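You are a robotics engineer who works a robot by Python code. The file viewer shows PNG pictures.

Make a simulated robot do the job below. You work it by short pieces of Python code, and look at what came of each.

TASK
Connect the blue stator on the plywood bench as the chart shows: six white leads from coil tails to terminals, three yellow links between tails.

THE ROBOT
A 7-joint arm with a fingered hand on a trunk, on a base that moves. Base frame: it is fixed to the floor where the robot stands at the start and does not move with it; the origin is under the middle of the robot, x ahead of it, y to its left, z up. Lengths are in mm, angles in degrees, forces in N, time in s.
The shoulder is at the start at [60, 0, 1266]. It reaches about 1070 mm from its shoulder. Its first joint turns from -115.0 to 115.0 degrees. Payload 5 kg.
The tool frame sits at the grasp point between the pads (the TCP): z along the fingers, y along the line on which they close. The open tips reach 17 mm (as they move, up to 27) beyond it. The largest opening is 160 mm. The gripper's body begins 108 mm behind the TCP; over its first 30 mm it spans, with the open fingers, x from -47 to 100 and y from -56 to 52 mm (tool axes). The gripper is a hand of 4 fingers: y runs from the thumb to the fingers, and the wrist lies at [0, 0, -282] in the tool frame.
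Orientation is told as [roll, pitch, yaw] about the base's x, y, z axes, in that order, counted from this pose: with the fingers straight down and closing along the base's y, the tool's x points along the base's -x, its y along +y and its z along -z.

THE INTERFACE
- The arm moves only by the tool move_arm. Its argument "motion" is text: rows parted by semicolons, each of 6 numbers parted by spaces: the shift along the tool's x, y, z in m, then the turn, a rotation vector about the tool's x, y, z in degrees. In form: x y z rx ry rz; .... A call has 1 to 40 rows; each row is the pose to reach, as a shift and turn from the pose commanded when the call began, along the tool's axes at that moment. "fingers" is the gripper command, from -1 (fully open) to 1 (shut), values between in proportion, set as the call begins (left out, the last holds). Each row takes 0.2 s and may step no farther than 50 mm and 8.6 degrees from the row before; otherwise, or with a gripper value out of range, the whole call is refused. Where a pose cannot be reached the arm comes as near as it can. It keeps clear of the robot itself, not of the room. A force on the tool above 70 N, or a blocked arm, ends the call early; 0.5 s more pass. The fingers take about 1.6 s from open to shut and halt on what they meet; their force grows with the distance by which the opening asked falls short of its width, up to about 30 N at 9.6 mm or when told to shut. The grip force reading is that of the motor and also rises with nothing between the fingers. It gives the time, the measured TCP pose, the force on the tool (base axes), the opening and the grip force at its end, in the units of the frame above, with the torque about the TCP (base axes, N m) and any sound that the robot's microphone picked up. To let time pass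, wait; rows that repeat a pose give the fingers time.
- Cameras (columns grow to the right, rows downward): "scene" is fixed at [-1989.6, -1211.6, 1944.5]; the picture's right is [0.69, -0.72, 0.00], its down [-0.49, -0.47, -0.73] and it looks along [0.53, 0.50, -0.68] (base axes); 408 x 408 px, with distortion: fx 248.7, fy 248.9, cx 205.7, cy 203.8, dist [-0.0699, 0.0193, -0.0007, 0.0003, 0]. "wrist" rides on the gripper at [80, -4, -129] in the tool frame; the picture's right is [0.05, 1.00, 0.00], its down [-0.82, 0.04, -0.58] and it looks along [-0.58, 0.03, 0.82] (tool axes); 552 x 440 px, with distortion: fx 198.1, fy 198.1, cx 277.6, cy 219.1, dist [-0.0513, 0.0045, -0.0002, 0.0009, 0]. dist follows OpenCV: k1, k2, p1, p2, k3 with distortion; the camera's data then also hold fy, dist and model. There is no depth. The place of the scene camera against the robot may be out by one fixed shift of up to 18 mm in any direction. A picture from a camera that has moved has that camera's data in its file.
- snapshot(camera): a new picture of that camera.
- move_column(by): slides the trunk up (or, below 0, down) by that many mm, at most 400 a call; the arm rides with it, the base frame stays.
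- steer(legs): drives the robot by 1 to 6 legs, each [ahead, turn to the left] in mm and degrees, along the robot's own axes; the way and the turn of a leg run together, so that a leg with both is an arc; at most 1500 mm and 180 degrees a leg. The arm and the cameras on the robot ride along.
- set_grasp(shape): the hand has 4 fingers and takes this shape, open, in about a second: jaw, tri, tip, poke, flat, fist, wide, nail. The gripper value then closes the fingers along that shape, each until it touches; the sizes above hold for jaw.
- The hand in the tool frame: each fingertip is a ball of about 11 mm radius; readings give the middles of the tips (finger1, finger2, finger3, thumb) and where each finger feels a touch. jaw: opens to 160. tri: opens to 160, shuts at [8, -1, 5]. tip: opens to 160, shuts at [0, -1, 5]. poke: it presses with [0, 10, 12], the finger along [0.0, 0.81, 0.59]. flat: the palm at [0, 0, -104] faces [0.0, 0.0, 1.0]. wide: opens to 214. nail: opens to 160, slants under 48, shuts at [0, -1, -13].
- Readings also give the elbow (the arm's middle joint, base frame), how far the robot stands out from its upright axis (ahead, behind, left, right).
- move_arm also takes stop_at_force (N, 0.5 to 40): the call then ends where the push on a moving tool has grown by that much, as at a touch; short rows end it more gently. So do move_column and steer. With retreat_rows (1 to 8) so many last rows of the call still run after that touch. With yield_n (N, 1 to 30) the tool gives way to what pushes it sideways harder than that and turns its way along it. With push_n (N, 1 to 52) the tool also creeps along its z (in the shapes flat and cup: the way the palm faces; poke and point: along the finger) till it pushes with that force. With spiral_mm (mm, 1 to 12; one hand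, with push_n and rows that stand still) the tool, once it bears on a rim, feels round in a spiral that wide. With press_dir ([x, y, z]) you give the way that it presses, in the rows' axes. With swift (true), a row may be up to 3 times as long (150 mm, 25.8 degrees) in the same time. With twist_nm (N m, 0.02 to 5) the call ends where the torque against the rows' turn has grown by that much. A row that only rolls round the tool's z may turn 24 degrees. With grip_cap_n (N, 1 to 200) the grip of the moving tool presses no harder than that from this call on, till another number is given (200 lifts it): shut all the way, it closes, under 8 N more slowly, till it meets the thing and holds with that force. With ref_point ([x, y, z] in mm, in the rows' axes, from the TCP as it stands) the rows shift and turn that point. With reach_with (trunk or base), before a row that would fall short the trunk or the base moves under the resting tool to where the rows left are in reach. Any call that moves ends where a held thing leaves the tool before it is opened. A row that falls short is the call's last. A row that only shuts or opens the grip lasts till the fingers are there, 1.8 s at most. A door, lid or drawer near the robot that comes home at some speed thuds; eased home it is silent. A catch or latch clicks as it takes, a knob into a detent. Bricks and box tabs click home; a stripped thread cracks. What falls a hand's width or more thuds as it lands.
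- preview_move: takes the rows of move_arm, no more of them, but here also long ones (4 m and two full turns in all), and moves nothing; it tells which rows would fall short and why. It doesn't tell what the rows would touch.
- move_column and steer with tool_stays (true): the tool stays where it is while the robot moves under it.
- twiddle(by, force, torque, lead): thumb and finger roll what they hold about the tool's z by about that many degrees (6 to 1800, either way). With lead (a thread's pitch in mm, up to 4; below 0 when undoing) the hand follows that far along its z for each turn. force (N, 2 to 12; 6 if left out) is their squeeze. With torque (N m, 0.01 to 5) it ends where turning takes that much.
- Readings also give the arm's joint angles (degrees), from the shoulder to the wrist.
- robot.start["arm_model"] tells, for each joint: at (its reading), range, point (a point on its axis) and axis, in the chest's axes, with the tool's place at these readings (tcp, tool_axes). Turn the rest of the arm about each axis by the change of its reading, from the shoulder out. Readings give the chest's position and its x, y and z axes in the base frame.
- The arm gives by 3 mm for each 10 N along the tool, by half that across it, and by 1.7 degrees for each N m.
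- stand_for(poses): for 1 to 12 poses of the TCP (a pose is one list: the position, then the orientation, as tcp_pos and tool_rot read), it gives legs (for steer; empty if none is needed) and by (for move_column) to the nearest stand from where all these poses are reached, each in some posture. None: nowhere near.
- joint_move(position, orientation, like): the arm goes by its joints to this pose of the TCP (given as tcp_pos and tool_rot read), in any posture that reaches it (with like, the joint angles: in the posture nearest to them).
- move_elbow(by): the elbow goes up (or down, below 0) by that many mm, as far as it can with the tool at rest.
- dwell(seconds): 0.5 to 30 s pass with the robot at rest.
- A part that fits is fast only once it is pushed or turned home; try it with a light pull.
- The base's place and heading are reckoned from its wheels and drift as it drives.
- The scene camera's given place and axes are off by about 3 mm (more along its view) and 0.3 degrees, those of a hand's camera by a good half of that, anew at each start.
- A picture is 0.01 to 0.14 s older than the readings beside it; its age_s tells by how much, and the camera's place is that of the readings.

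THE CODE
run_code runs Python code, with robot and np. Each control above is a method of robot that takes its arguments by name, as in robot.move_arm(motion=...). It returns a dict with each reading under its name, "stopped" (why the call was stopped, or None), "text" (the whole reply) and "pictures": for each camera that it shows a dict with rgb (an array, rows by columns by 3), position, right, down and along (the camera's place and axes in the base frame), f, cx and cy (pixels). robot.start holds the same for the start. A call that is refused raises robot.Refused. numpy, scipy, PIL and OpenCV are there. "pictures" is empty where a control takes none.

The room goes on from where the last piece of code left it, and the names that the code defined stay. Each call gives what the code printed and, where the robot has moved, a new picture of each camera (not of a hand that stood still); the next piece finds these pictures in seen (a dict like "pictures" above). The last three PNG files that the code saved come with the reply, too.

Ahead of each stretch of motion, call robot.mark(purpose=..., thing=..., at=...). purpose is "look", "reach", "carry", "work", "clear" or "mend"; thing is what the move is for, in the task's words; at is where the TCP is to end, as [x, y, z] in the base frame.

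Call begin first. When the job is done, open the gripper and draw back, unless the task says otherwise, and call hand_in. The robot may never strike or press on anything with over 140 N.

Request:
begin()

```text
The code runs in /workdir/runs/start0.
time: 0.0
tcp_pos: [542.9, -45.0, 1193.1]
tool_rot: [0.0, -0.1, 0.0]
contact_force: [0.5, 0.1, 0.8]
torque: [0.02, 0.0, 0.0]
width: 160.0
grip_force: 0.1
shape: jaw
fingertips: [[30.4, 89.9, 6.7], [0.2, 89.7, 7.5], [-29.5, 90.0, 6.8], [-0.4, -91.7, 3.8]]
joint angles: [27.0, 13.8, 24.7, 106.9, -26.3, 71.4, -109.4]
elbow: [177.2, -44.5, 1632.2]
trunk travel left (down, up): [-875.0, 115.0]
robot x, y, heading: [-1.4, 0.1, -0.1]
stands out: [601.0, 302.0, 345.0, 345.0]
chest position: [0.8, 0.5, 1266.7]
chest axes: [[1.0, 0.0, 0.0], [0.0, 1.0, 0.0], [0.0, 0.0, 1.0]]
at 0 s; pictures: scene, wrist
```

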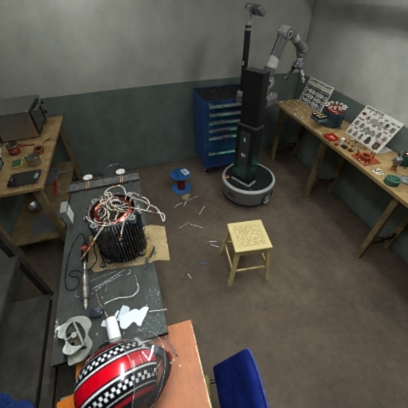

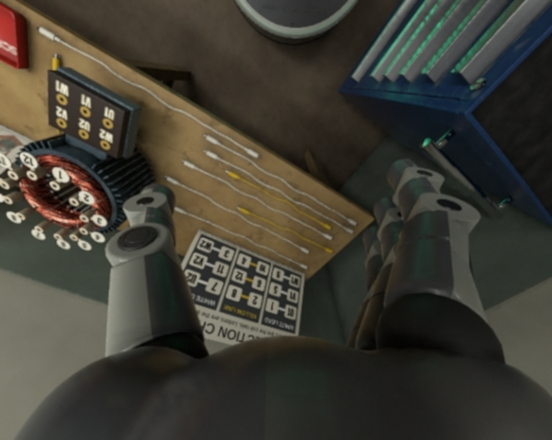

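```python
import numpy as np, cv2, json
from PIL import Image
s=robot.start
for k,v in s.items():
    if k!='pictures': print(k, v)
for c,p in s['pictures'].items():
    print(c,{k:(v if k!='rgb' else v.shape) for k,v in p.items()})
def up(p,name,f=3,box=None):
    im=Image.fromarray(p['rgb'] if isinstance(p,dict) else p)
    if box: im=im.crop(box)
    im=im.resize((int(im.width*f),int(im.height*f)),Image.LANCZOS); im.save(name)
up(s['pictures']['wrist'],'w.png',3)
up(s['pictures']['scene'],'s.png',6,(220,0,408,220))
```

```text
stopped None
text time: 0.0
tcp_pos: [542.9, -45.0, 1193.1]
tool_rot: [0.0, -0.1, 0.0]
contact_force: [0.5, 0.1, 0.8]
torque: [0.02, 0.0, 0.0]
width: 160.0
grip_force: 0.1
shape: jaw
fingertips: [[30.4, 89.9, 6.7], [0.2, 89.7, 7.5], [-29.5, 90.0, 6.8], [-0.4, -91.7, 3.8]]
joint angles: [27.0, 13.8, 24.7, 106.9, -26.3, 71.4, -109.4]
elbow: [177.2, -44.5, 1632.2]
trunk travel left (down, up): [-875.0, 115.0]
robot x, y, heading: [-1.4, 0.1, -0.1]
stands out: [601.0, 302.0, 345.0, 345.0]
chest position: [0.8, 0.5, 1266.7]
chest axes: [[1.0, 0.0, 0.0], [0.0, 1.0, 0.0], [0.0, 0.0, 1.0]]
time 0.0
tcp_pos [542.9, -45.0, 1193.1]
tool_rot [0.0, -0.1, 0.0]
contact_force [0.5, 0.1, 0.8]
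torque [0.02, 0.0, 0.0]
width 160.0
grip_force 0.1
shape jaw
fingertips [[30.4, 89.9, 6.7], [0.2, 89.7, 7.5], [-29.5, 90.0, 6.8], [-0.4, -91.7, 3.8]]
joint angles [27.0, 13.8, 24.7, 106.9, -26.3, 71.4, -109.4]
elbow [177.2, -44.5, 1632.2]
trunk travel left (down, up) [-875.0, 115.0]
robot x, y, heading [-1.4, 0.1, -0.1]
stands out [601.0, 302.0, 345.0, 345.0]
chest position [0.8, 0.5, 1266.7]
chest axes [[1.0, 0.0, 0.0], [0.0, 1.0, 0.0], [0.0, 0.0, 1.0]]
arm_model {'at': [26.96, 13.76, 24.67, 106.91, -26.33, 71.39, -109.41], 'range': [[-112.0, 112.0], [-18.0, 155.0], [-147.0, 147.0], [2.0, 147.0], [-164.0, 164.0], [-164.0, 164.0], [-172.0, 172.0]], 'point': [[59.9, -0.1, -99.9], [59.9, -0.1, 0.1], [84.5, -12.6, 112.8], [180.5, -42.9, 367.3], [309.5, -46.7, 340.0], [542.6, -45.5, 209.2], [542.6, -45.6, 139.2]], 'axis': [[0.0, 0.0, -1.0], [0.4533, 0.8913, 0.0001], [0.2119, -0.1078, 0.9713], [0.0506, 0.9938, 0.0993], [0.8721, 0.0045, -0.4893], [0.2885, 0.8163, -0.5004], [0.0003, -0.0004, -1.0]], 'slides': [False, False, False, False, False, False, False], 'tcp': [542.7, -45.6, -72.5], 'tool_axes': [[-1.0, 0.0009, -0.0003], [0.0009, 1.0, -0.0004], [0.0003, -0.0004, -1.0]]}
scene {'position': array([-1989.6, -1211.6,  1944.5]), 'right': array([ 0.6906, -0.7232,  0.    ]), 'down': array([-0.4947, -0.4724, -0.7294]), 'along': array([ 0.5275,  0.5037, -0.6841]), 'f': 248.7, 'cx': 205.7, 'cy': 203.8, 'fy': 248.9, 'dist': array([-0.0699,  0.0193, -0.0007,  0.0003,  0.    ]), 'model': 'radial', 'age_s': 0.136, 'rgb': (408, 408, 3)}
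wrist {'position': array([ 463. ,  -48.1, 1320.8]), 'right': array([-5.140e-02,  9.987e-01, -6.000e-04]), 'down': array([0.815 , 0.0424, 0.5779]), 'along': array([ 0.5772,  0.0292, -0.8161]), 'f': 198.1, 'cx': 277.6, 'cy': 219.1, 'fy': 198.1, 'dist': array([-0.0513,  0.0045, -0.0002,  0.0009,  0.    ]), 'model': 'radial', 'age_s': 0.121, 'rgb': (440, 552, 3)}
at 0 s; pictures: w.png, s.png
```

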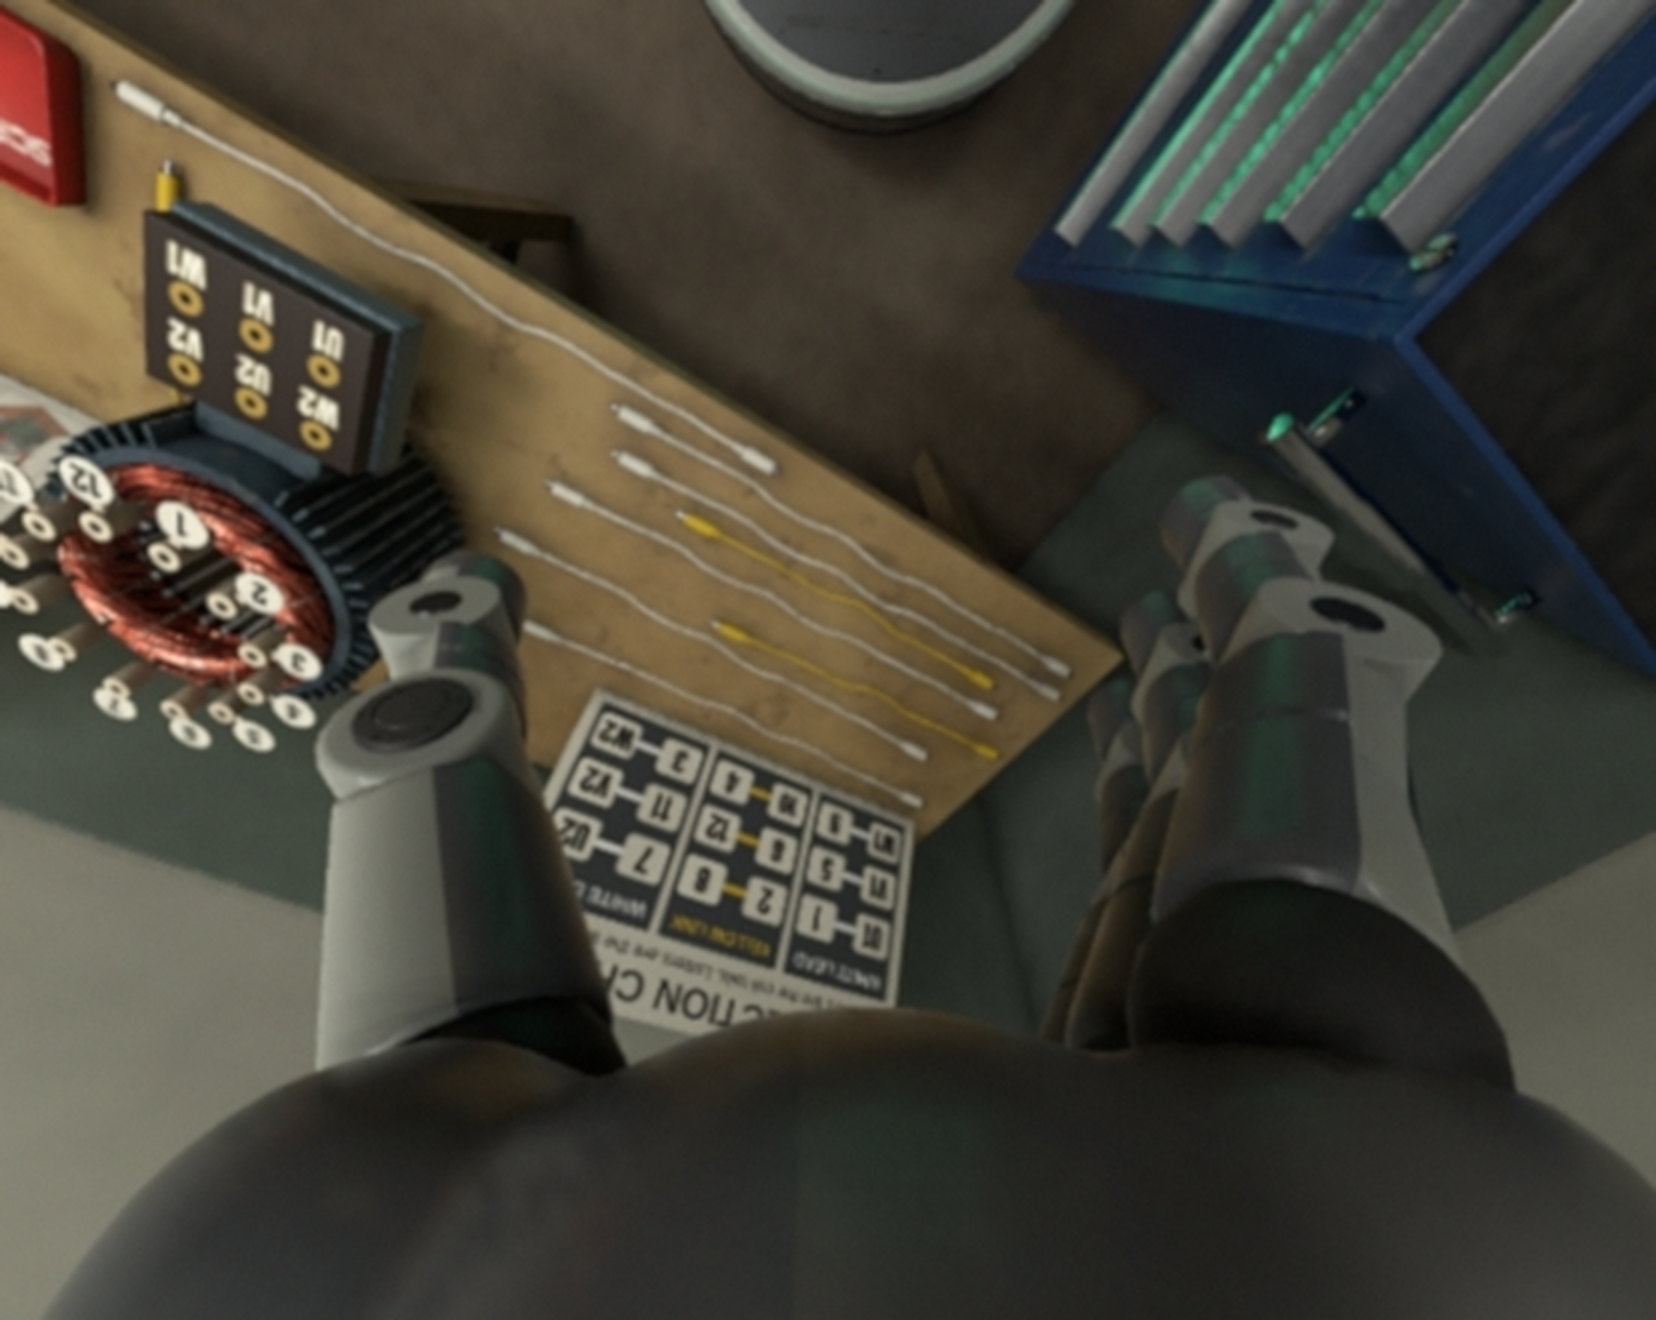

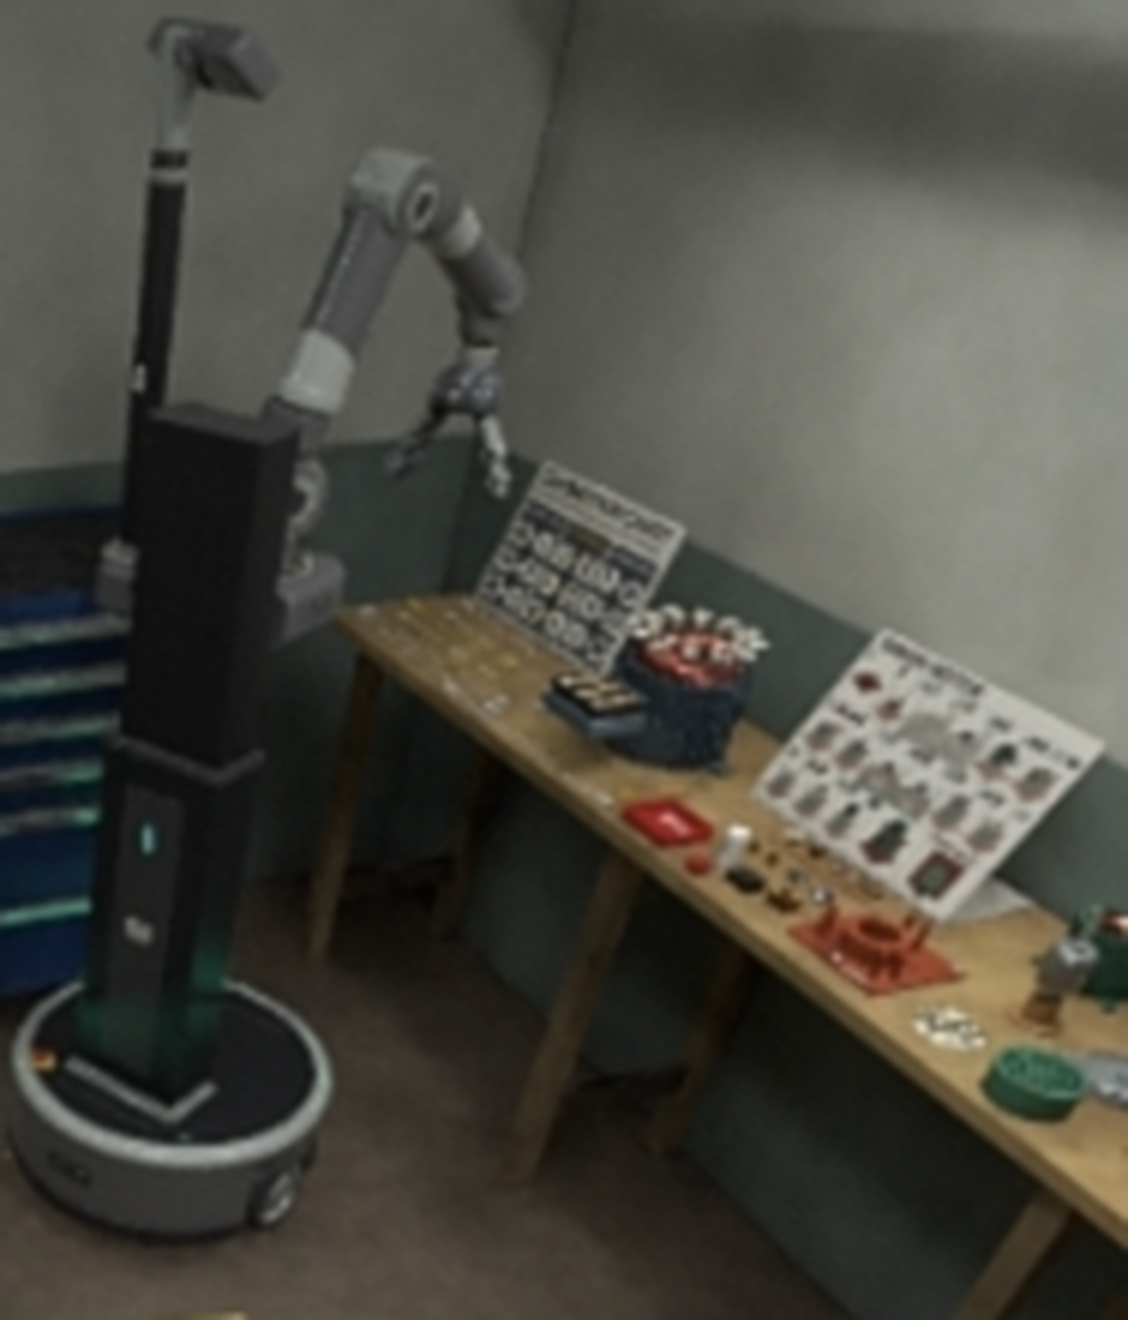

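```python
from scipy.spatial.transform import Rotation as Rot
def K(p): return np.array([[p['f'],0,p['cx']],[0,p.get('fy',p['f']),p['cy']],[0,0,1.]])
def Rc(p):
    R=np.array([p['right'],p['down'],p['along']],float)
    u,_,vt=np.linalg.svd(R); return u@vt
def ray(p,uv):
    x=cv2.undistortPointsIter(np.array([[uv]],float),K(p),np.array(p['dist'],float),None,None,(3,50,1e-9))[0,0]
    d=Rc(p).T@np.array([x[0],x[1],1.]); return d/np.linalg.norm(d)
def proj(p,X):
    X=np.asarray(X,float); sh=X.shape
    Y=(X.reshape(-1,3)-p['position'])@Rc(p).T
    x=Y[:,0]/Y[:,2]; y=Y[:,1]/Y[:,2]; k1,k2,p1,p2,k3=p['dist']; r2=x*x+y*y
    g=1+k1*r2+k2*r2*r2+k3*r2**3
    xd=x*g+2*p1*x*y+p2*(r2+2*x*x); yd=y*g+p1*(r2+2*y*y)+2*p2*x*y
    o=np.stack([p['f']*xd+p['cx'],p.get('fy',p['f'])*yd+p['cy']],-1)
    o[(Y[:,2]<=0)|(r2>6)]=-1000
    return o.reshape(sh[:-1]+(2,))
def onz(p,uv,z):
    d=ray(p,uv); return p['position']+d*(z-p['position'][2])/d[2]
def tri(obs):
    A=np.zeros((3,3));b=np.zeros(3)
    for p,uv in obs:
        d=ray(p,uv);M=np.eye(3)-np.outer(d,d);A+=M;b+=M@p['position']
    X=np.linalg.solve(A,b)
    return X,[np.round(proj(p,X)-uv,1) for p,uv in obs]
W0=s['pictures']['wrist'];S0=s['pictures']['scene']
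im=Image.fromarray(W0['rgb']).crop((170,220,320,350)).rotate(180).resize((1200,1040),Image.BICUBIC);im.save('chart.png')
im=Image.fromarray(W0['rgb']).crop((0,40,170,260)).resize((1020,1320),Image.BICUBIC);im.save('st.png')
print(tri([(W0,(1122/3,655/3)),(S0,(220+332/6,612/6))]))
print(tri([(W0,(140/3,98/3)),(S0,(220+603/6,797/6))]))
print(tri([(W0,(760/3,458/3)),(S0,(220+450/6,688/6))]))
print(tri([(W0,(598/3,690/3)),(S0,(220+603/6,680/6))]))
```

```text
(array([815.99896557, 283.38122227, 794.57406952]), [array([-0.9,  0. ]), array([-0.2, -0.1])])
(array([ 384.33819564, -501.00502908,  824.78063727]), [array([ 3.5, -2. ]), array([ 0.8, -0.3])])
(array([616.30432084, -98.68638003, 809.78517453]), [array([ 1.6, -0.9]), array([ 0.4, -0. ])])
(array([ 877.47625947, -282.26437108,  807.62224167]), [array([ 1.4, -1.5]), array([ 0.6, -0.3])])
at 0 s; pictures: chart.png, st.png
```

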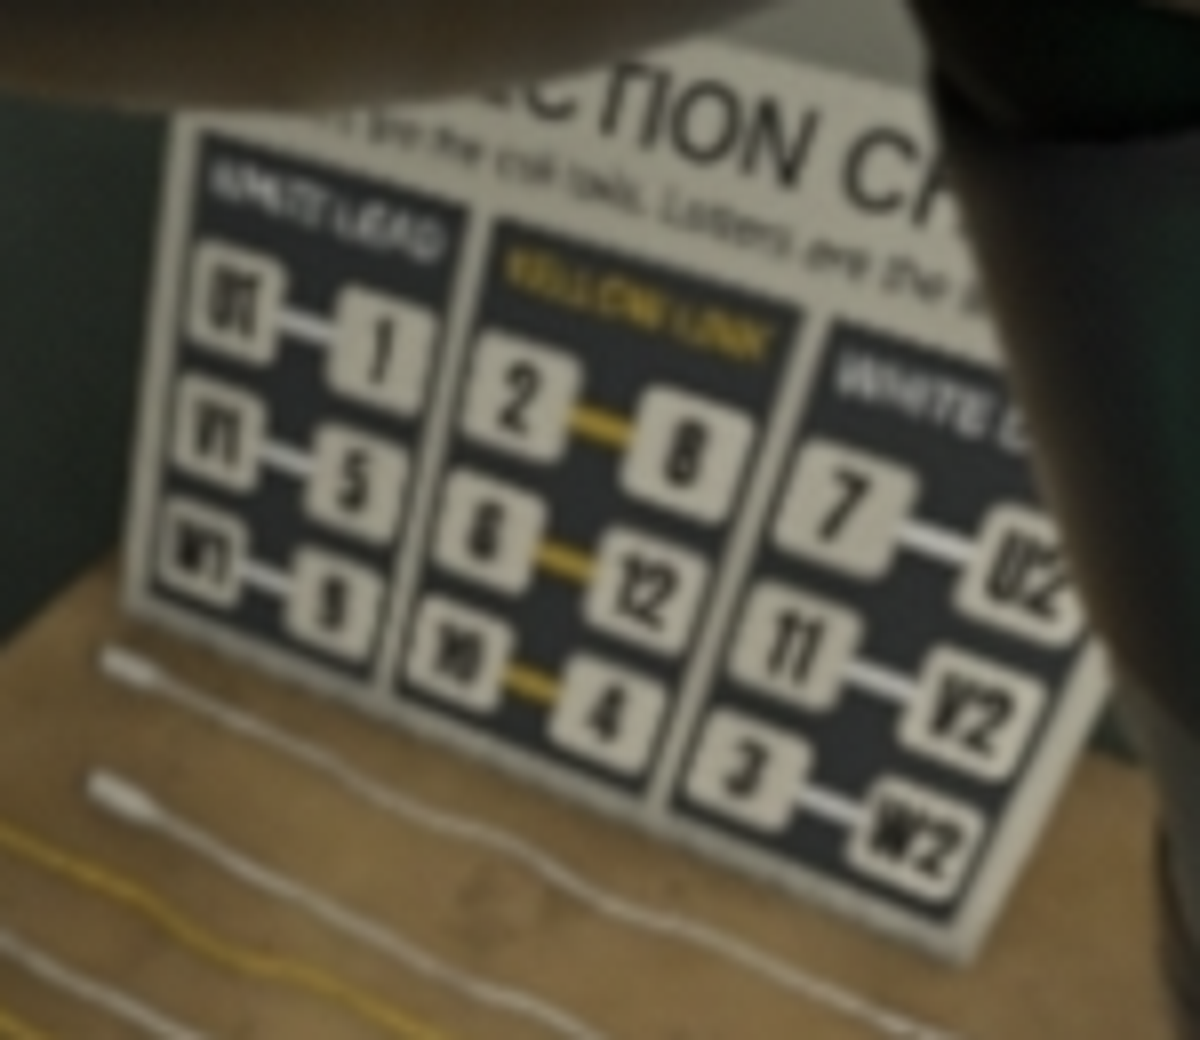

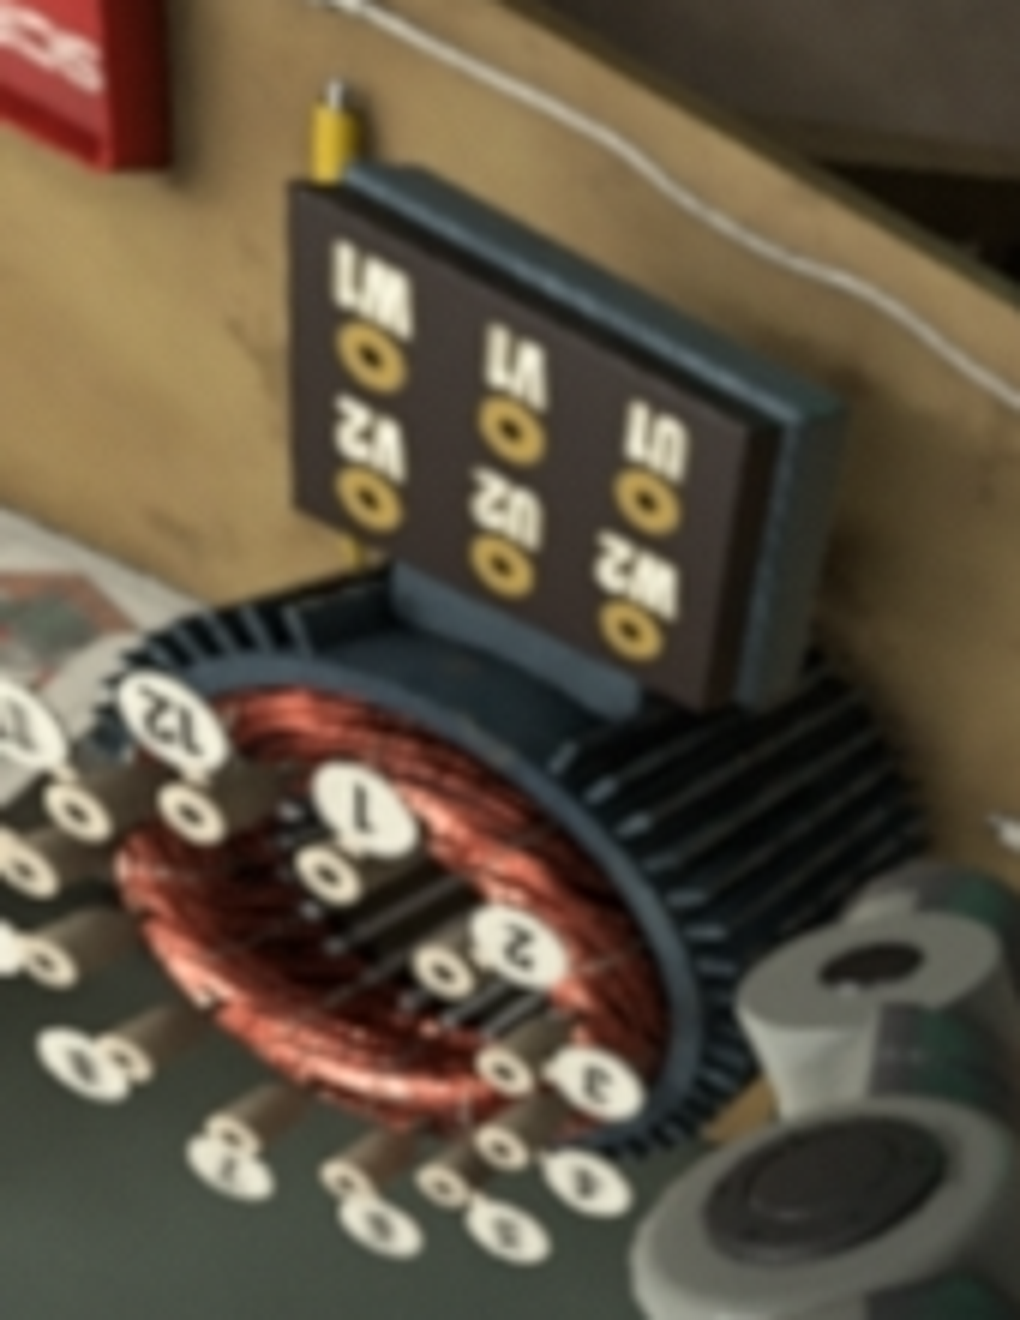

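```python
from PIL import ImageDraw
def ortho(p,z,xr,yr,sc=1.5,name=None,grid=100,interp=cv2.INTER_CUBIC,gain=1):
    # picture: up = +x, right = -y
    xs=np.arange(xr[1],xr[0],-1/sc); ys=np.arange(yr[1],yr[0],-1/sc)
    Y,X=np.meshgrid(ys,xs); P=np.stack([X,Y,np.full_like(X,z)],-1)
    uv=proj(p,P).astype(np.float32)
    o=cv2.remap(p['rgb'],uv[...,0],uv[...,1],interp)
    o=np.clip(o.astype(float)*gain,0,255).astype(np.uint8)
    im=Image.fromarray(o); d=ImageDraw.Draw(im)
    if grid:
        for x in range(int(np.ceil(xr[0]/grid))*grid,int(xr[1]),grid):
            r=(xr[1]-x)*sc; d.text((2,r),str(x),fill=(0,255,255))
            for y in range(int(np.ceil(yr[0]/grid))*grid,int(yr[1]),grid):
                c=(yr[1]-y)*sc; d.line([c-3,r,c+3,r],fill=(0,255,255)); d.line([c,r-3,c,r+3],fill=(0,255,255))
        for y in range(int(np.ceil(yr[0]/grid))*grid,int(yr[1]),grid):
            d.text(((yr[1]-y)*sc,2),str(y),fill=(0,255,255))
    if name: im.save(name)
    return im
ortho(W0,805,(200,1250),(-850,400),1.2,'o1.png')
ortho(S0,805,(-200,1400),(-1300,500),0.7,'o2.png')
print(tri([(W0,(255/3,335/3)),(S0,(220+590/6,693/6))]))
print(tri([(W0,(160/3,620/3)),(S0,(220+697/6,628/6))]))
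```

```text
(array([ 511.56436398, -389.55335846,  928.74764665]), [array([ 4.6, -3.1]), array([ 0.9, -0.5])])
(array([ 670.86730841, -471.0859861 , 1015.02238851]), [array([ 0.7, -0.7]), array([ 0.1, -0.1])])
at 0 s; pictures: o1.png, o2.png
```

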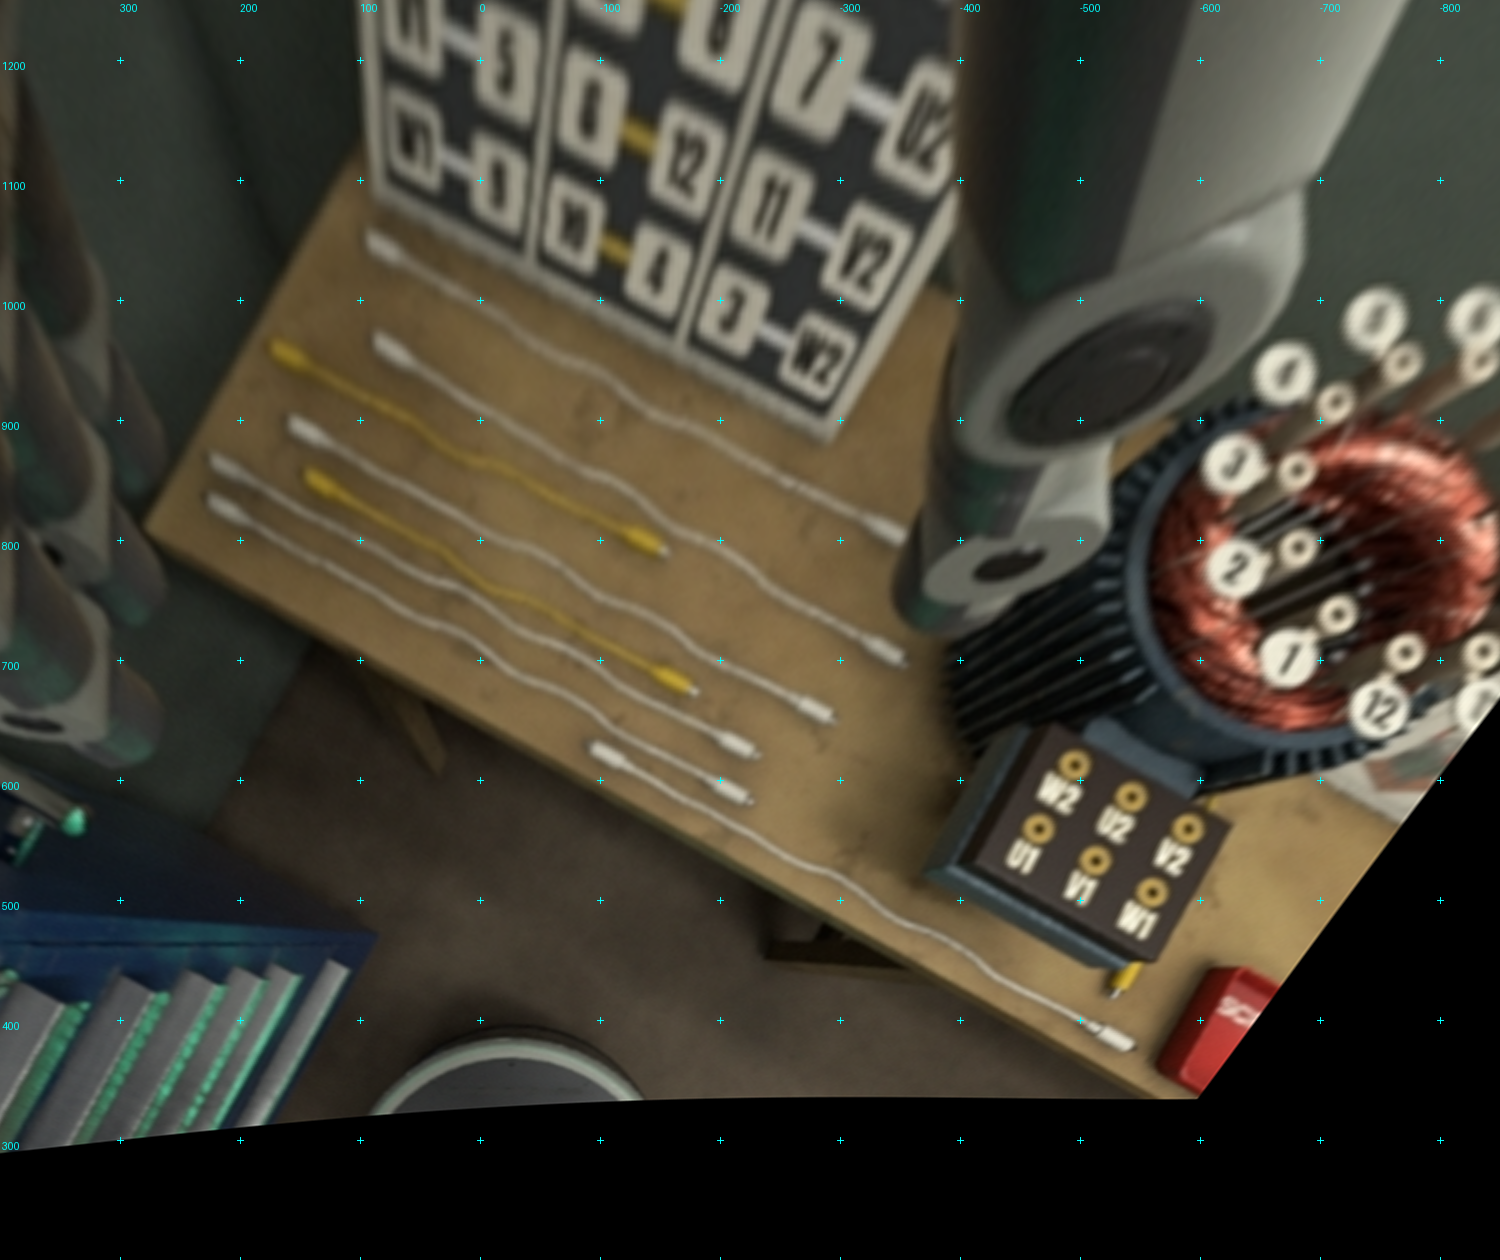

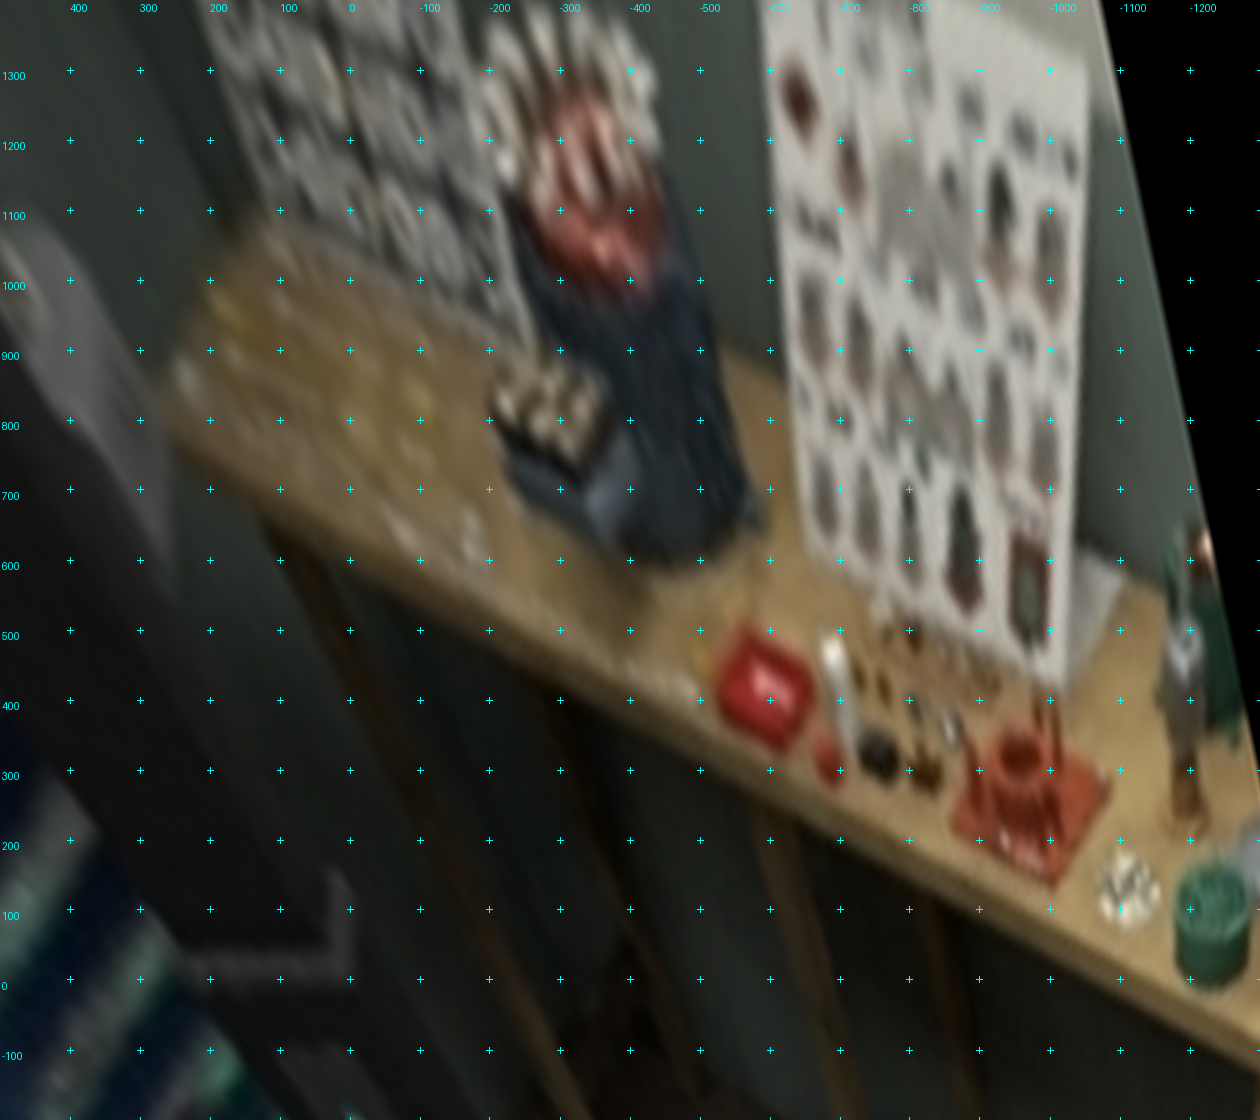

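```python
am=s['arm_model']
Q0=np.array(am['at']);PT=np.array(am['point']);AX=np.array(am['axis']);AX/=np.linalg.norm(AX,axis=1)[:,None];RG=np.array(am['range'])
T0=np.array(am['tcp']);R0m=np.array(am['tool_axes']).T
RB=np.diag([-1.,1,-1])
def rot2R(r): return Rot.from_euler('xyz',r,degrees=True).as_matrix()@RB
def R2rot(R): return Rot.from_matrix(R@RB).as_euler('xyz',degrees=True)
def fk(q,full=False):
    R=np.eye(3);t=np.zeros(3);pts=[];axs=[]
    for i in range(7):
        pts.append(R@PT[i]+t);axs.append(R@AX[i])
        Ri=Rot.from_rotvec(AX[i]*np.radians(q[i]-Q0[i])).as_matrix()
        t=t+R@(PT[i]-Ri@PT[i]);R=R@Ri
    if full: return R@T0+t,R@R0m,np.array(pts),np.array(axs)
    return R@T0+t,R@R0m
print(fk(np.zeros(7),True))
BA=np.radians(-29.5)
U=np.array([np.cos(BA),np.sin(BA),0]);V=np.array([-np.sin(BA),np.cos(BA),0]);Z=np.array([0,0,1.])
RBn=np.array([U,V,Z]).T
def B(u,v,z): return RBn@np.array([u,v,z],float)
def toB(X): return np.asarray(X)@RBn
leads={'L1':((625,-90),(378,-545)),'L2':((835,228),(582,-228)),'L3':((868,226),(620,-233)),'Y1':((855,146),(672,-182)),'L4':((900,160),(648,-297)),'Y2':((965,175),(788,-157)),'L5':((970,88),(695,-355)),'L6':((1053,95),(795,-360))}
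for k,(a,b) in leads.items(): print(k,toB([*a,805]).round(),toB([*b,805]).round(),np.hypot(a[0]-b[0],a[1]-b[1]).round())
def orthoB(p,z,ur,vr,sc=1.5,name=None,grid=50,gain=1,marks=()):
    us=np.arange(ur[1],ur[0],-1/sc); vs=np.arange(vr[1],vr[0],-1/sc)
    Vv,Uu=np.meshgrid(vs,us); P=np.stack([Uu,Vv,np.full_like(Uu,z)],-1)@RBn.T
    uv=proj(p,P).astype(np.float32)
    o=cv2.remap(p['rgb'],uv[...,0],uv[...,1],cv2.INTER_CUBIC)
    o=np.clip(o.astype(float)*gain,0,255).astype(np.uint8)
    im=Image.fromarray(o); d=ImageDraw.Draw(im)
    if grid:
        for x in range(int(np.ceil(ur[0]/grid))*grid,int(ur[1]),grid):
            r=(ur[1]-x)*sc; d.text((2,r-5),str(x),fill=(0,255,255))
            for y in range(int(np.ceil(vr[0]/grid))*grid,int(vr[1]),grid):
                c=(vr[1]-y)*sc; d.line([c-2,r,c+2,r],fill=(0,255,255)); d.line([c,r-2,c,r+2],fill=(0,255,255))
        for y in range(int(np.ceil(vr[0]/grid))*grid,int(vr[1]),grid):
            d.text(((vr[1]-y)*sc-8,2),str(y),fill=(0,255,255))
    for m in marks:
        r=(ur[1]-m[0])*sc;c=(vr[1]-m[1])*sc;d.ellipse([c-3,r-3,c+3,r+3],outline=(255,0,0))
    if name: im.save(name)
    return im
orthoB(W0,805,(520,1100),(-420,680),1.5,'o1.png')
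for nm,uv in {'chartTL':(543,460),'chartTR':(688,528),'posTL':(885,628),'posTR':(1105,745),'posBL':(752,795),'posBR':(940,920)}.items():
    d=ray(S0,(220+uv[0]/6,uv[1]/6)); o=toB(S0['position']);d=toB(d)
    print(nm,[ (o+d*(u-o[0])/d[0]).round() for u in (850,900,1000,1050)])
```

```text
(array([ 5.97480462e+01, -1.89846679e-01,  1.06177963e+03]), array([[-1.54708653e-04, -1.00000046e+00, -1.64107974e-04],
       [ 1.00000044e+00, -1.54586394e-04, -1.41955135e-05],
       [ 1.38101293e-05, -1.63840226e-04,  1.00000011e+00]]), array([[ 5.99000000e+01, -1.00000000e-01, -9.99000000e+01],
       [ 5.99000000e+01, -1.00000000e-01,  1.00000000e-01],
       [ 5.98954288e+01, -9.04026215e-02,  1.16128875e+02],
       [ 9.94297066e+01, -9.17506754e-02,  3.86945014e+02],
       [ 5.98735712e+01, -6.13195491e-02,  5.12786347e+02],
       [ 5.98831594e+01, -7.45373245e-02,  7.80079613e+02],
       [ 5.98674951e+01, -1.50414612e-01,  8.50079641e+02]]), array([[ 0.00000000e+00,  0.00000000e+00, -1.00000000e+00],
       [-5.03820787e-05,  9.99999994e-01,  1.00005171e-04],
       [-1.07597612e-04, -3.07451447e-05,  9.99999994e-01],
       [-1.67108410e-05,  9.99999997e-01,  7.13332369e-05],
       [-1.99586907e-05, -5.84639079e-05,  9.99999998e-01],
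       [-5.41075069e-05,  8.65922763e-01,  5.00177734e-01],
       [-1.64107954e-04, -1.41955118e-05,  9.99999986e-01]]))
L1 [588. 229. 805.] [ 597. -288.  805.] 518.0
L2 [614. 610. 805.] [619.  88. 805.] 521.0
L3 [644. 624. 805.] [654. 103. 805.] 522.0
Y1 [672. 548. 805.] [675. 173. 805.] 376.0
L4 [705. 582. 805.] [710.  61. 805.] 522.0
Y2 [754. 628. 805.] [763. 251. 805.] 376.0
L5 [801. 554. 805.] [780.  33. 805.] 521.0
L6 [870. 601. 805.] [869.  78. 805.] 523.0
chartTL [array([ 850.,  460., 1125.]), array([ 900.,  522., 1104.]), array([1000.,  648., 1063.]), array([1050.,  711., 1042.])]
chartTR [array([ 850.,   48., 1132.]), array([ 900.,  100., 1112.]), array([1000.,  205., 1071.]), array([1050.,  257., 1050.])]
posTL [array([ 850., -398., 1133.]), array([ 900., -357., 1113.]), array([1000., -274., 1072.]), array([1050., -233., 1052.])]
posTR [array([ 850., -787., 1131.]), array([ 900., -755., 1110.]), array([1000., -693., 1069.]), array([1050., -661., 1049.])]
posBL [array([ 850., -283.,  807.]), array([ 900., -239.,  779.]), array([1000., -150.,  721.]), array([1050., -106.,  693.])]
posBR [array([ 850., -693.,  812.]), array([ 900., -659.,  784.]), array([1000., -592.,  727.]), array([1050., -558.,  698.])]
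at 0 s; pictures: o1.png
```

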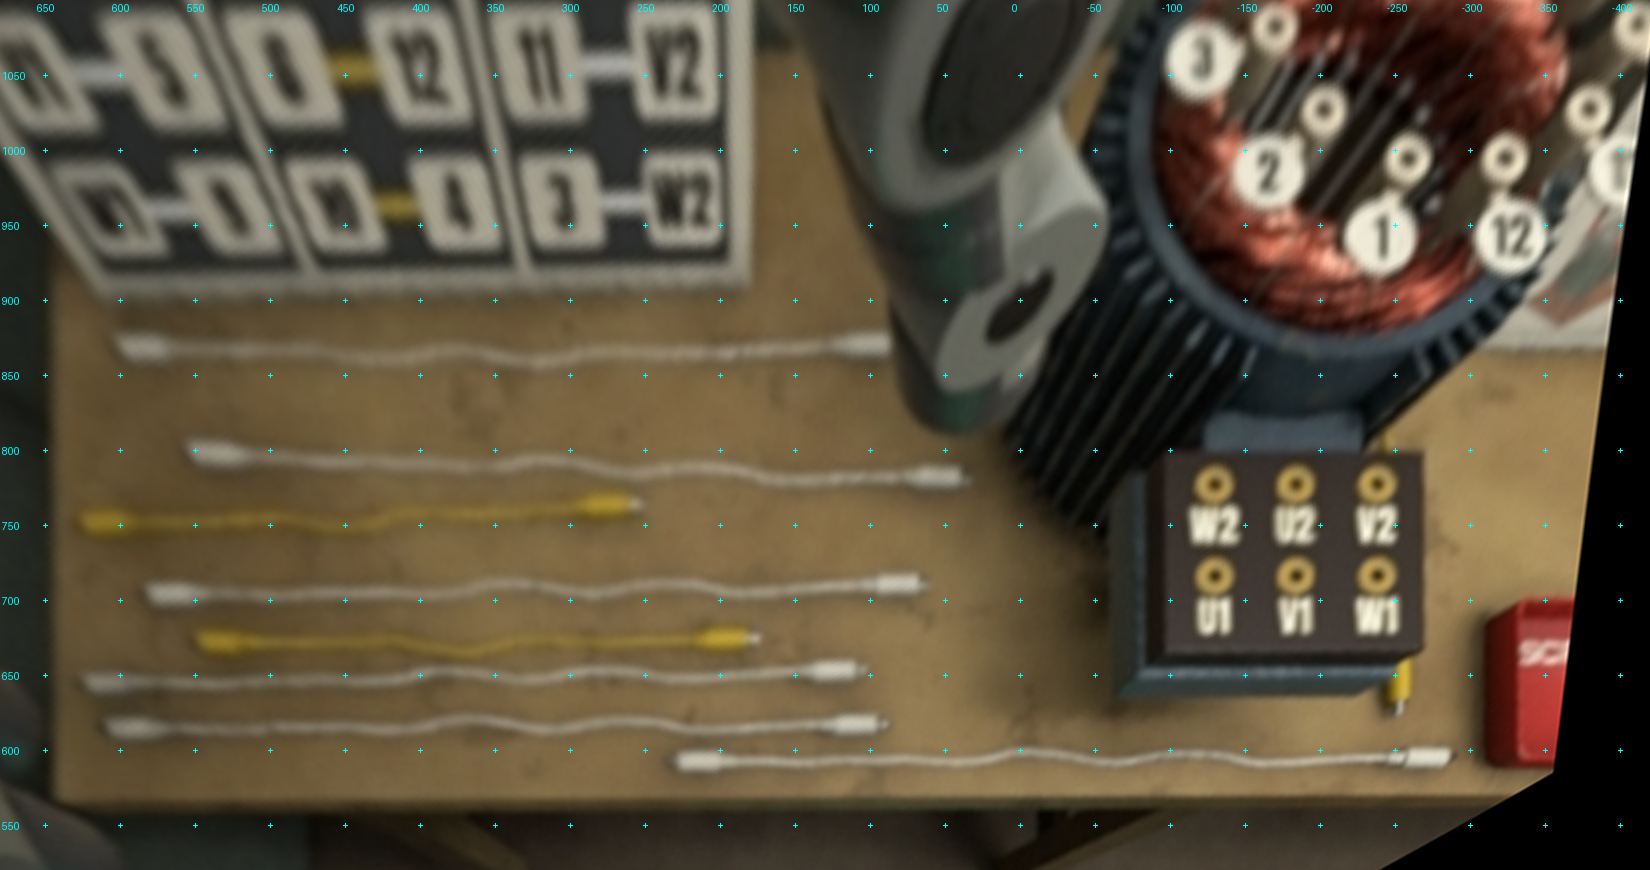

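```python
robot.mark(purpose='reach',thing='white lead',at=[float(x) for x in B(592,213,830)])
r=robot.set_grasp(shape='tip')
print(r['text'])
last=r
```

```text
time: 0.9
tcp_pos: [542.9, -45.0, 1193.2]
tool_rot: [0.0, -0.1, 0.0]
contact_force: [-0.4, 0.2, -0.8]
torque: [-0.01, 0.0, 0.01]
width: 160.0
grip_force: 0.1
shape: tip
fingertips: [[29.9, 124.1, -13.4], [0.2, 89.7, 7.5], [-30.5, 123.7, -13.7], [0.4, -92.1, 4.8]]
joint angles: [27.0, 13.8, 24.7, 106.9, -26.3, 71.4, -109.4]
elbow: [177.2, -44.5, 1632.2]
trunk travel left (down, up): [-875.0, 115.0]
robot x, y, heading: [-1.4, 0.1, -0.1]
stands out: [601.0, 302.0, 345.0, 345.0]
chest position: [0.8, 0.4, 1266.7]
chest axes: [[1.0, 0.0, -0.0001], [0.0, 1.0, 0.0], [0.0001, 0.0, 1.0]]
at 1 s; pictures: scene, wrist
```

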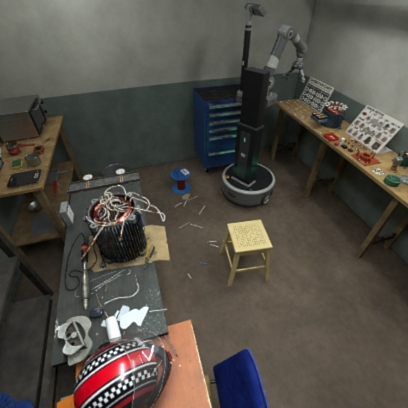

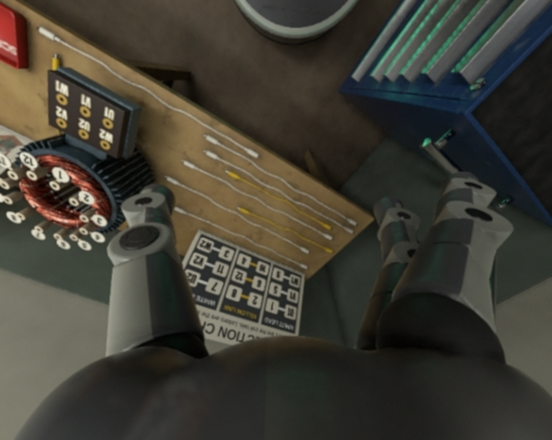

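```python
def ik(p,R,q0,it=150,wmid=0.02):
    q=np.array(q0,float)
    for i in range(it):
        pc,Rc_,pts,axs=fk(q,True)
        e=np.r_[(p-pc)/300,Rot.from_matrix(R@Rc_.T).as_rotvec()]
        if np.linalg.norm(e)<2e-4: break
        J=np.r_[np.cross(axs,pc-pts).T/300,axs.T]
        act=np.ones(7)
        for _ in range(3):
            Ja=J*act
            dq=np.degrees(Ja.T@np.linalg.solve(Ja@Ja.T+1e-3*np.eye(6),e))
            bad=((q<=RG[:,0]+.01)&(dq<0))|((q>=RG[:,1]-.01)&(dq>0))
            if not bad.any(): break
            act[bad]=0
        dq*=min(1,15/max(1e-9,abs(dq).max()))
        q=np.clip(q+dq,RG[:,0],RG[:,1])
    return q,np.linalg.norm(e)
def az(a): a=np.radians(a); return np.cos(a)*U+np.sin(a)*V
def Rtool(psi,beta,roll=0):
    # psi: bench azimuth of tool x (camera side); beta>0: z leans toward psi (camera up)
    h=az(psi);b=np.radians(beta)
    z=-Z*np.cos(b)+h*np.sin(b);x=h*np.cos(b)+Z*np.sin(b);y=np.cross(z,x)
    R=np.array([x,y,z]).T
    if roll: # raise finger side by roll about h
        R=Rot.from_rotvec(h*np.radians(-roll)).as_matrix()@R
    return R
print(Rtool(90,-35,4)[2])
for nm,o in {'legF':[(W0,(570/3,218/3)),(S0,(220+535/6,1180/6))]}.items(): print(nm,tri(o))
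for uv in [(520,1182),(665,1145),(318,958),(450,935)]:
    print(toB(onz(S0,(220+uv[0]/6,uv[1]/6),0)).round())
print(toB(onz(S0,(220+540/6,930/6),0)))
for uv in [(575,1090),(700,1200)]: print(toB(onz(S0,(220+uv[0]/6,uv[1]/6),0)).round())
poses={'L1r':(B(597,-272,815),Rtool(90,-35)),'L1l':(B(592,213,815),Rtool(-90,-35)),'L2r':(B(618,110,815),Rtool(90,-35)),'L6r':(B(869,100,815),Rtool(90,-35)),'Y2r':(B(763,275,815),Rtool(90,-35)),
'far':(B(750,330,815),Rtool(-90,-35)),'U1':(B(649,-56,945),Rtool(0,55)),'W1':(B(649,-138,945),Rtool(20,55)),'W2l':(B(696,-56,945),Rtool(-70,55)),
't1':(B(763,-77,1035),Rtool(-45,55)),'t5':(B(870,-49,1035),Rtool(-110,55)),'t7':(B(887,-110,1035),Rtool(90,55)),'t9':(B(842,-156,1035),Rtool(45,55)),'t2':(B(780,-49,1035),Rtool(-110,55))}
import itertools,time
rng=np.random.default_rng(0)
def sols(p,R,n=12):
    out=[]
    for k in range(n):
        q0=np.array([0,30,0,90,0,60,0.])+rng.uniform(-1,1,7)*[40,20,40,30,150,60,170]
        q,e=ik(p,R,np.clip(q0,RG[:,0],RG[:,1]),60)
        if e<1e-3: out.append(q)
    return out
def tochest(p,R,bu,bv,hd,zc):
    c=B(bu,bv,zc);Rz=Rot.from_euler('z',hd,degrees=True).as_matrix()
    return Rz.T@(p-c),Rz.T@R
t=time.time()
for k,(p,R) in poses.items():
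    w=toB(p-282*R[:,2]); print(k,w.round(),[round(np.linalg.norm(w-[bu+60,bv,zc])) for bu,bv,zc in [(0,0,1266),(130,30,1266),(170,30,1266),(170,30,1100),(200,30,1380)]])
```

```text
[-0.57217923  0.06975647 -0.81715663]
legF (array([ 447.24997292, -563.39279096,  -13.44313946]), [array([-4. ,  2.3]), array([-2.3,  0.1])])
[ 650. -285.    0.]
[1007. -273.    0.]
[645. 550.  -0.]
[1007.  551.    0.]
[1236.07258781  509.16163152    0.        ]
[935. -62.   0.]
[ 967. -436.    0.]
L1r [ 597. -110. 1046.] [591, 483, 450, 397, 495]
L1l [ 592.   51. 1046.] [578, 459, 424, 367, 471]
L2r [ 618.  272. 1046.] [658, 539, 507, 460, 546]
L6r [ 869.  262. 1046.] [878, 750, 714, 682, 732]
Y2r [ 763.  437. 1046.] [856, 736, 706, 673, 728]
far [ 750.  168. 1046.] [744, 617, 581, 541, 609]
U1 [ 418.  -56. 1107.] [396, 291, 261, 207, 327]
W1 [ 432. -217. 1107.] [459, 381, 357, 319, 406]
W2l [ 617.  161. 1107.] [601, 474, 439, 409, 468]
t1 [ 600.   86. 1197.] [551, 419, 380, 386, 390]
t5 [ 949.  168. 1197.] [907, 775, 735, 739, 726]
t7 [ 887. -341. 1197.] [897, 793, 758, 761, 751]
t9 [ 679. -319. 1197.] [700, 605, 573, 577, 575]
t2 [ 859.  168. 1197.] [819, 687, 648, 651, 641]
at 1 s; pictures: none, as the robot has not moved
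```

```python
print('cab',toB(onz(W0,(1017/3,272/3),0)).round())
PICS=[('start',W0,s)]
def show(r):
    print('t',r['time'],'tcpB',toB(r['tcp_pos']).round(1),'rot',r['tool_rot'],'F',toB(r['contact_force']).round(1),'w',r['width'],'g',r['grip_force'],'stop',r['stopped'])
    print('  q',r['joint angles'],'tips',r['fingertips'][1],r['fingertips'][3])
robot.mark(purpose='reach',thing='white lead',at=[float(x) for x in B(701,-3,1193)])
r=robot.steer(legs=[[165,-29.5]])
print(r['text']);last=r
print(list(r['pictures']))
W1=r['pictures'].get('wrist') or robot.snapshot(camera='wrist')['pictures']['wrist']
up(W1,'w.png',3)
```

```text
cab [272. 501.   0.]
time: 3.0
tcp_pos: [616.6, -342.1, 1194.1]
tool_rot: [0.1, 0.1, -28.8]
contact_force: [0.2, 0.5, 0.1]
torque: [0.0, -0.02, -0.01]
width: 160.0
grip_force: 0.0
shape: tip
fingertips: [[30.0, 122.7, -12.0], [0.5, 90.0, 6.1], [-30.0, 121.9, -12.2], [0.4, -92.1, 4.8]]
joint angles: [26.9, 13.7, 24.7, 106.9, -26.3, 71.5, -109.4]
elbow: [301.0, -163.5, 1633.4]
trunk travel left (down, up): [-875.0, 115.0]
robot x, y, heading: [161.4, -41.8, -28.5]
stands out: [602.0, 302.0, 345.0, 345.0]
chest position: [161.2, -42.0, 1266.1]
chest axes: [[0.8769, -0.4807, -0.0006], [0.4807, 0.8769, 0.0002], [0.0004, -0.0005, 1.0]]
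[]
at 3 s; pictures: scene, wrist, w.png
```

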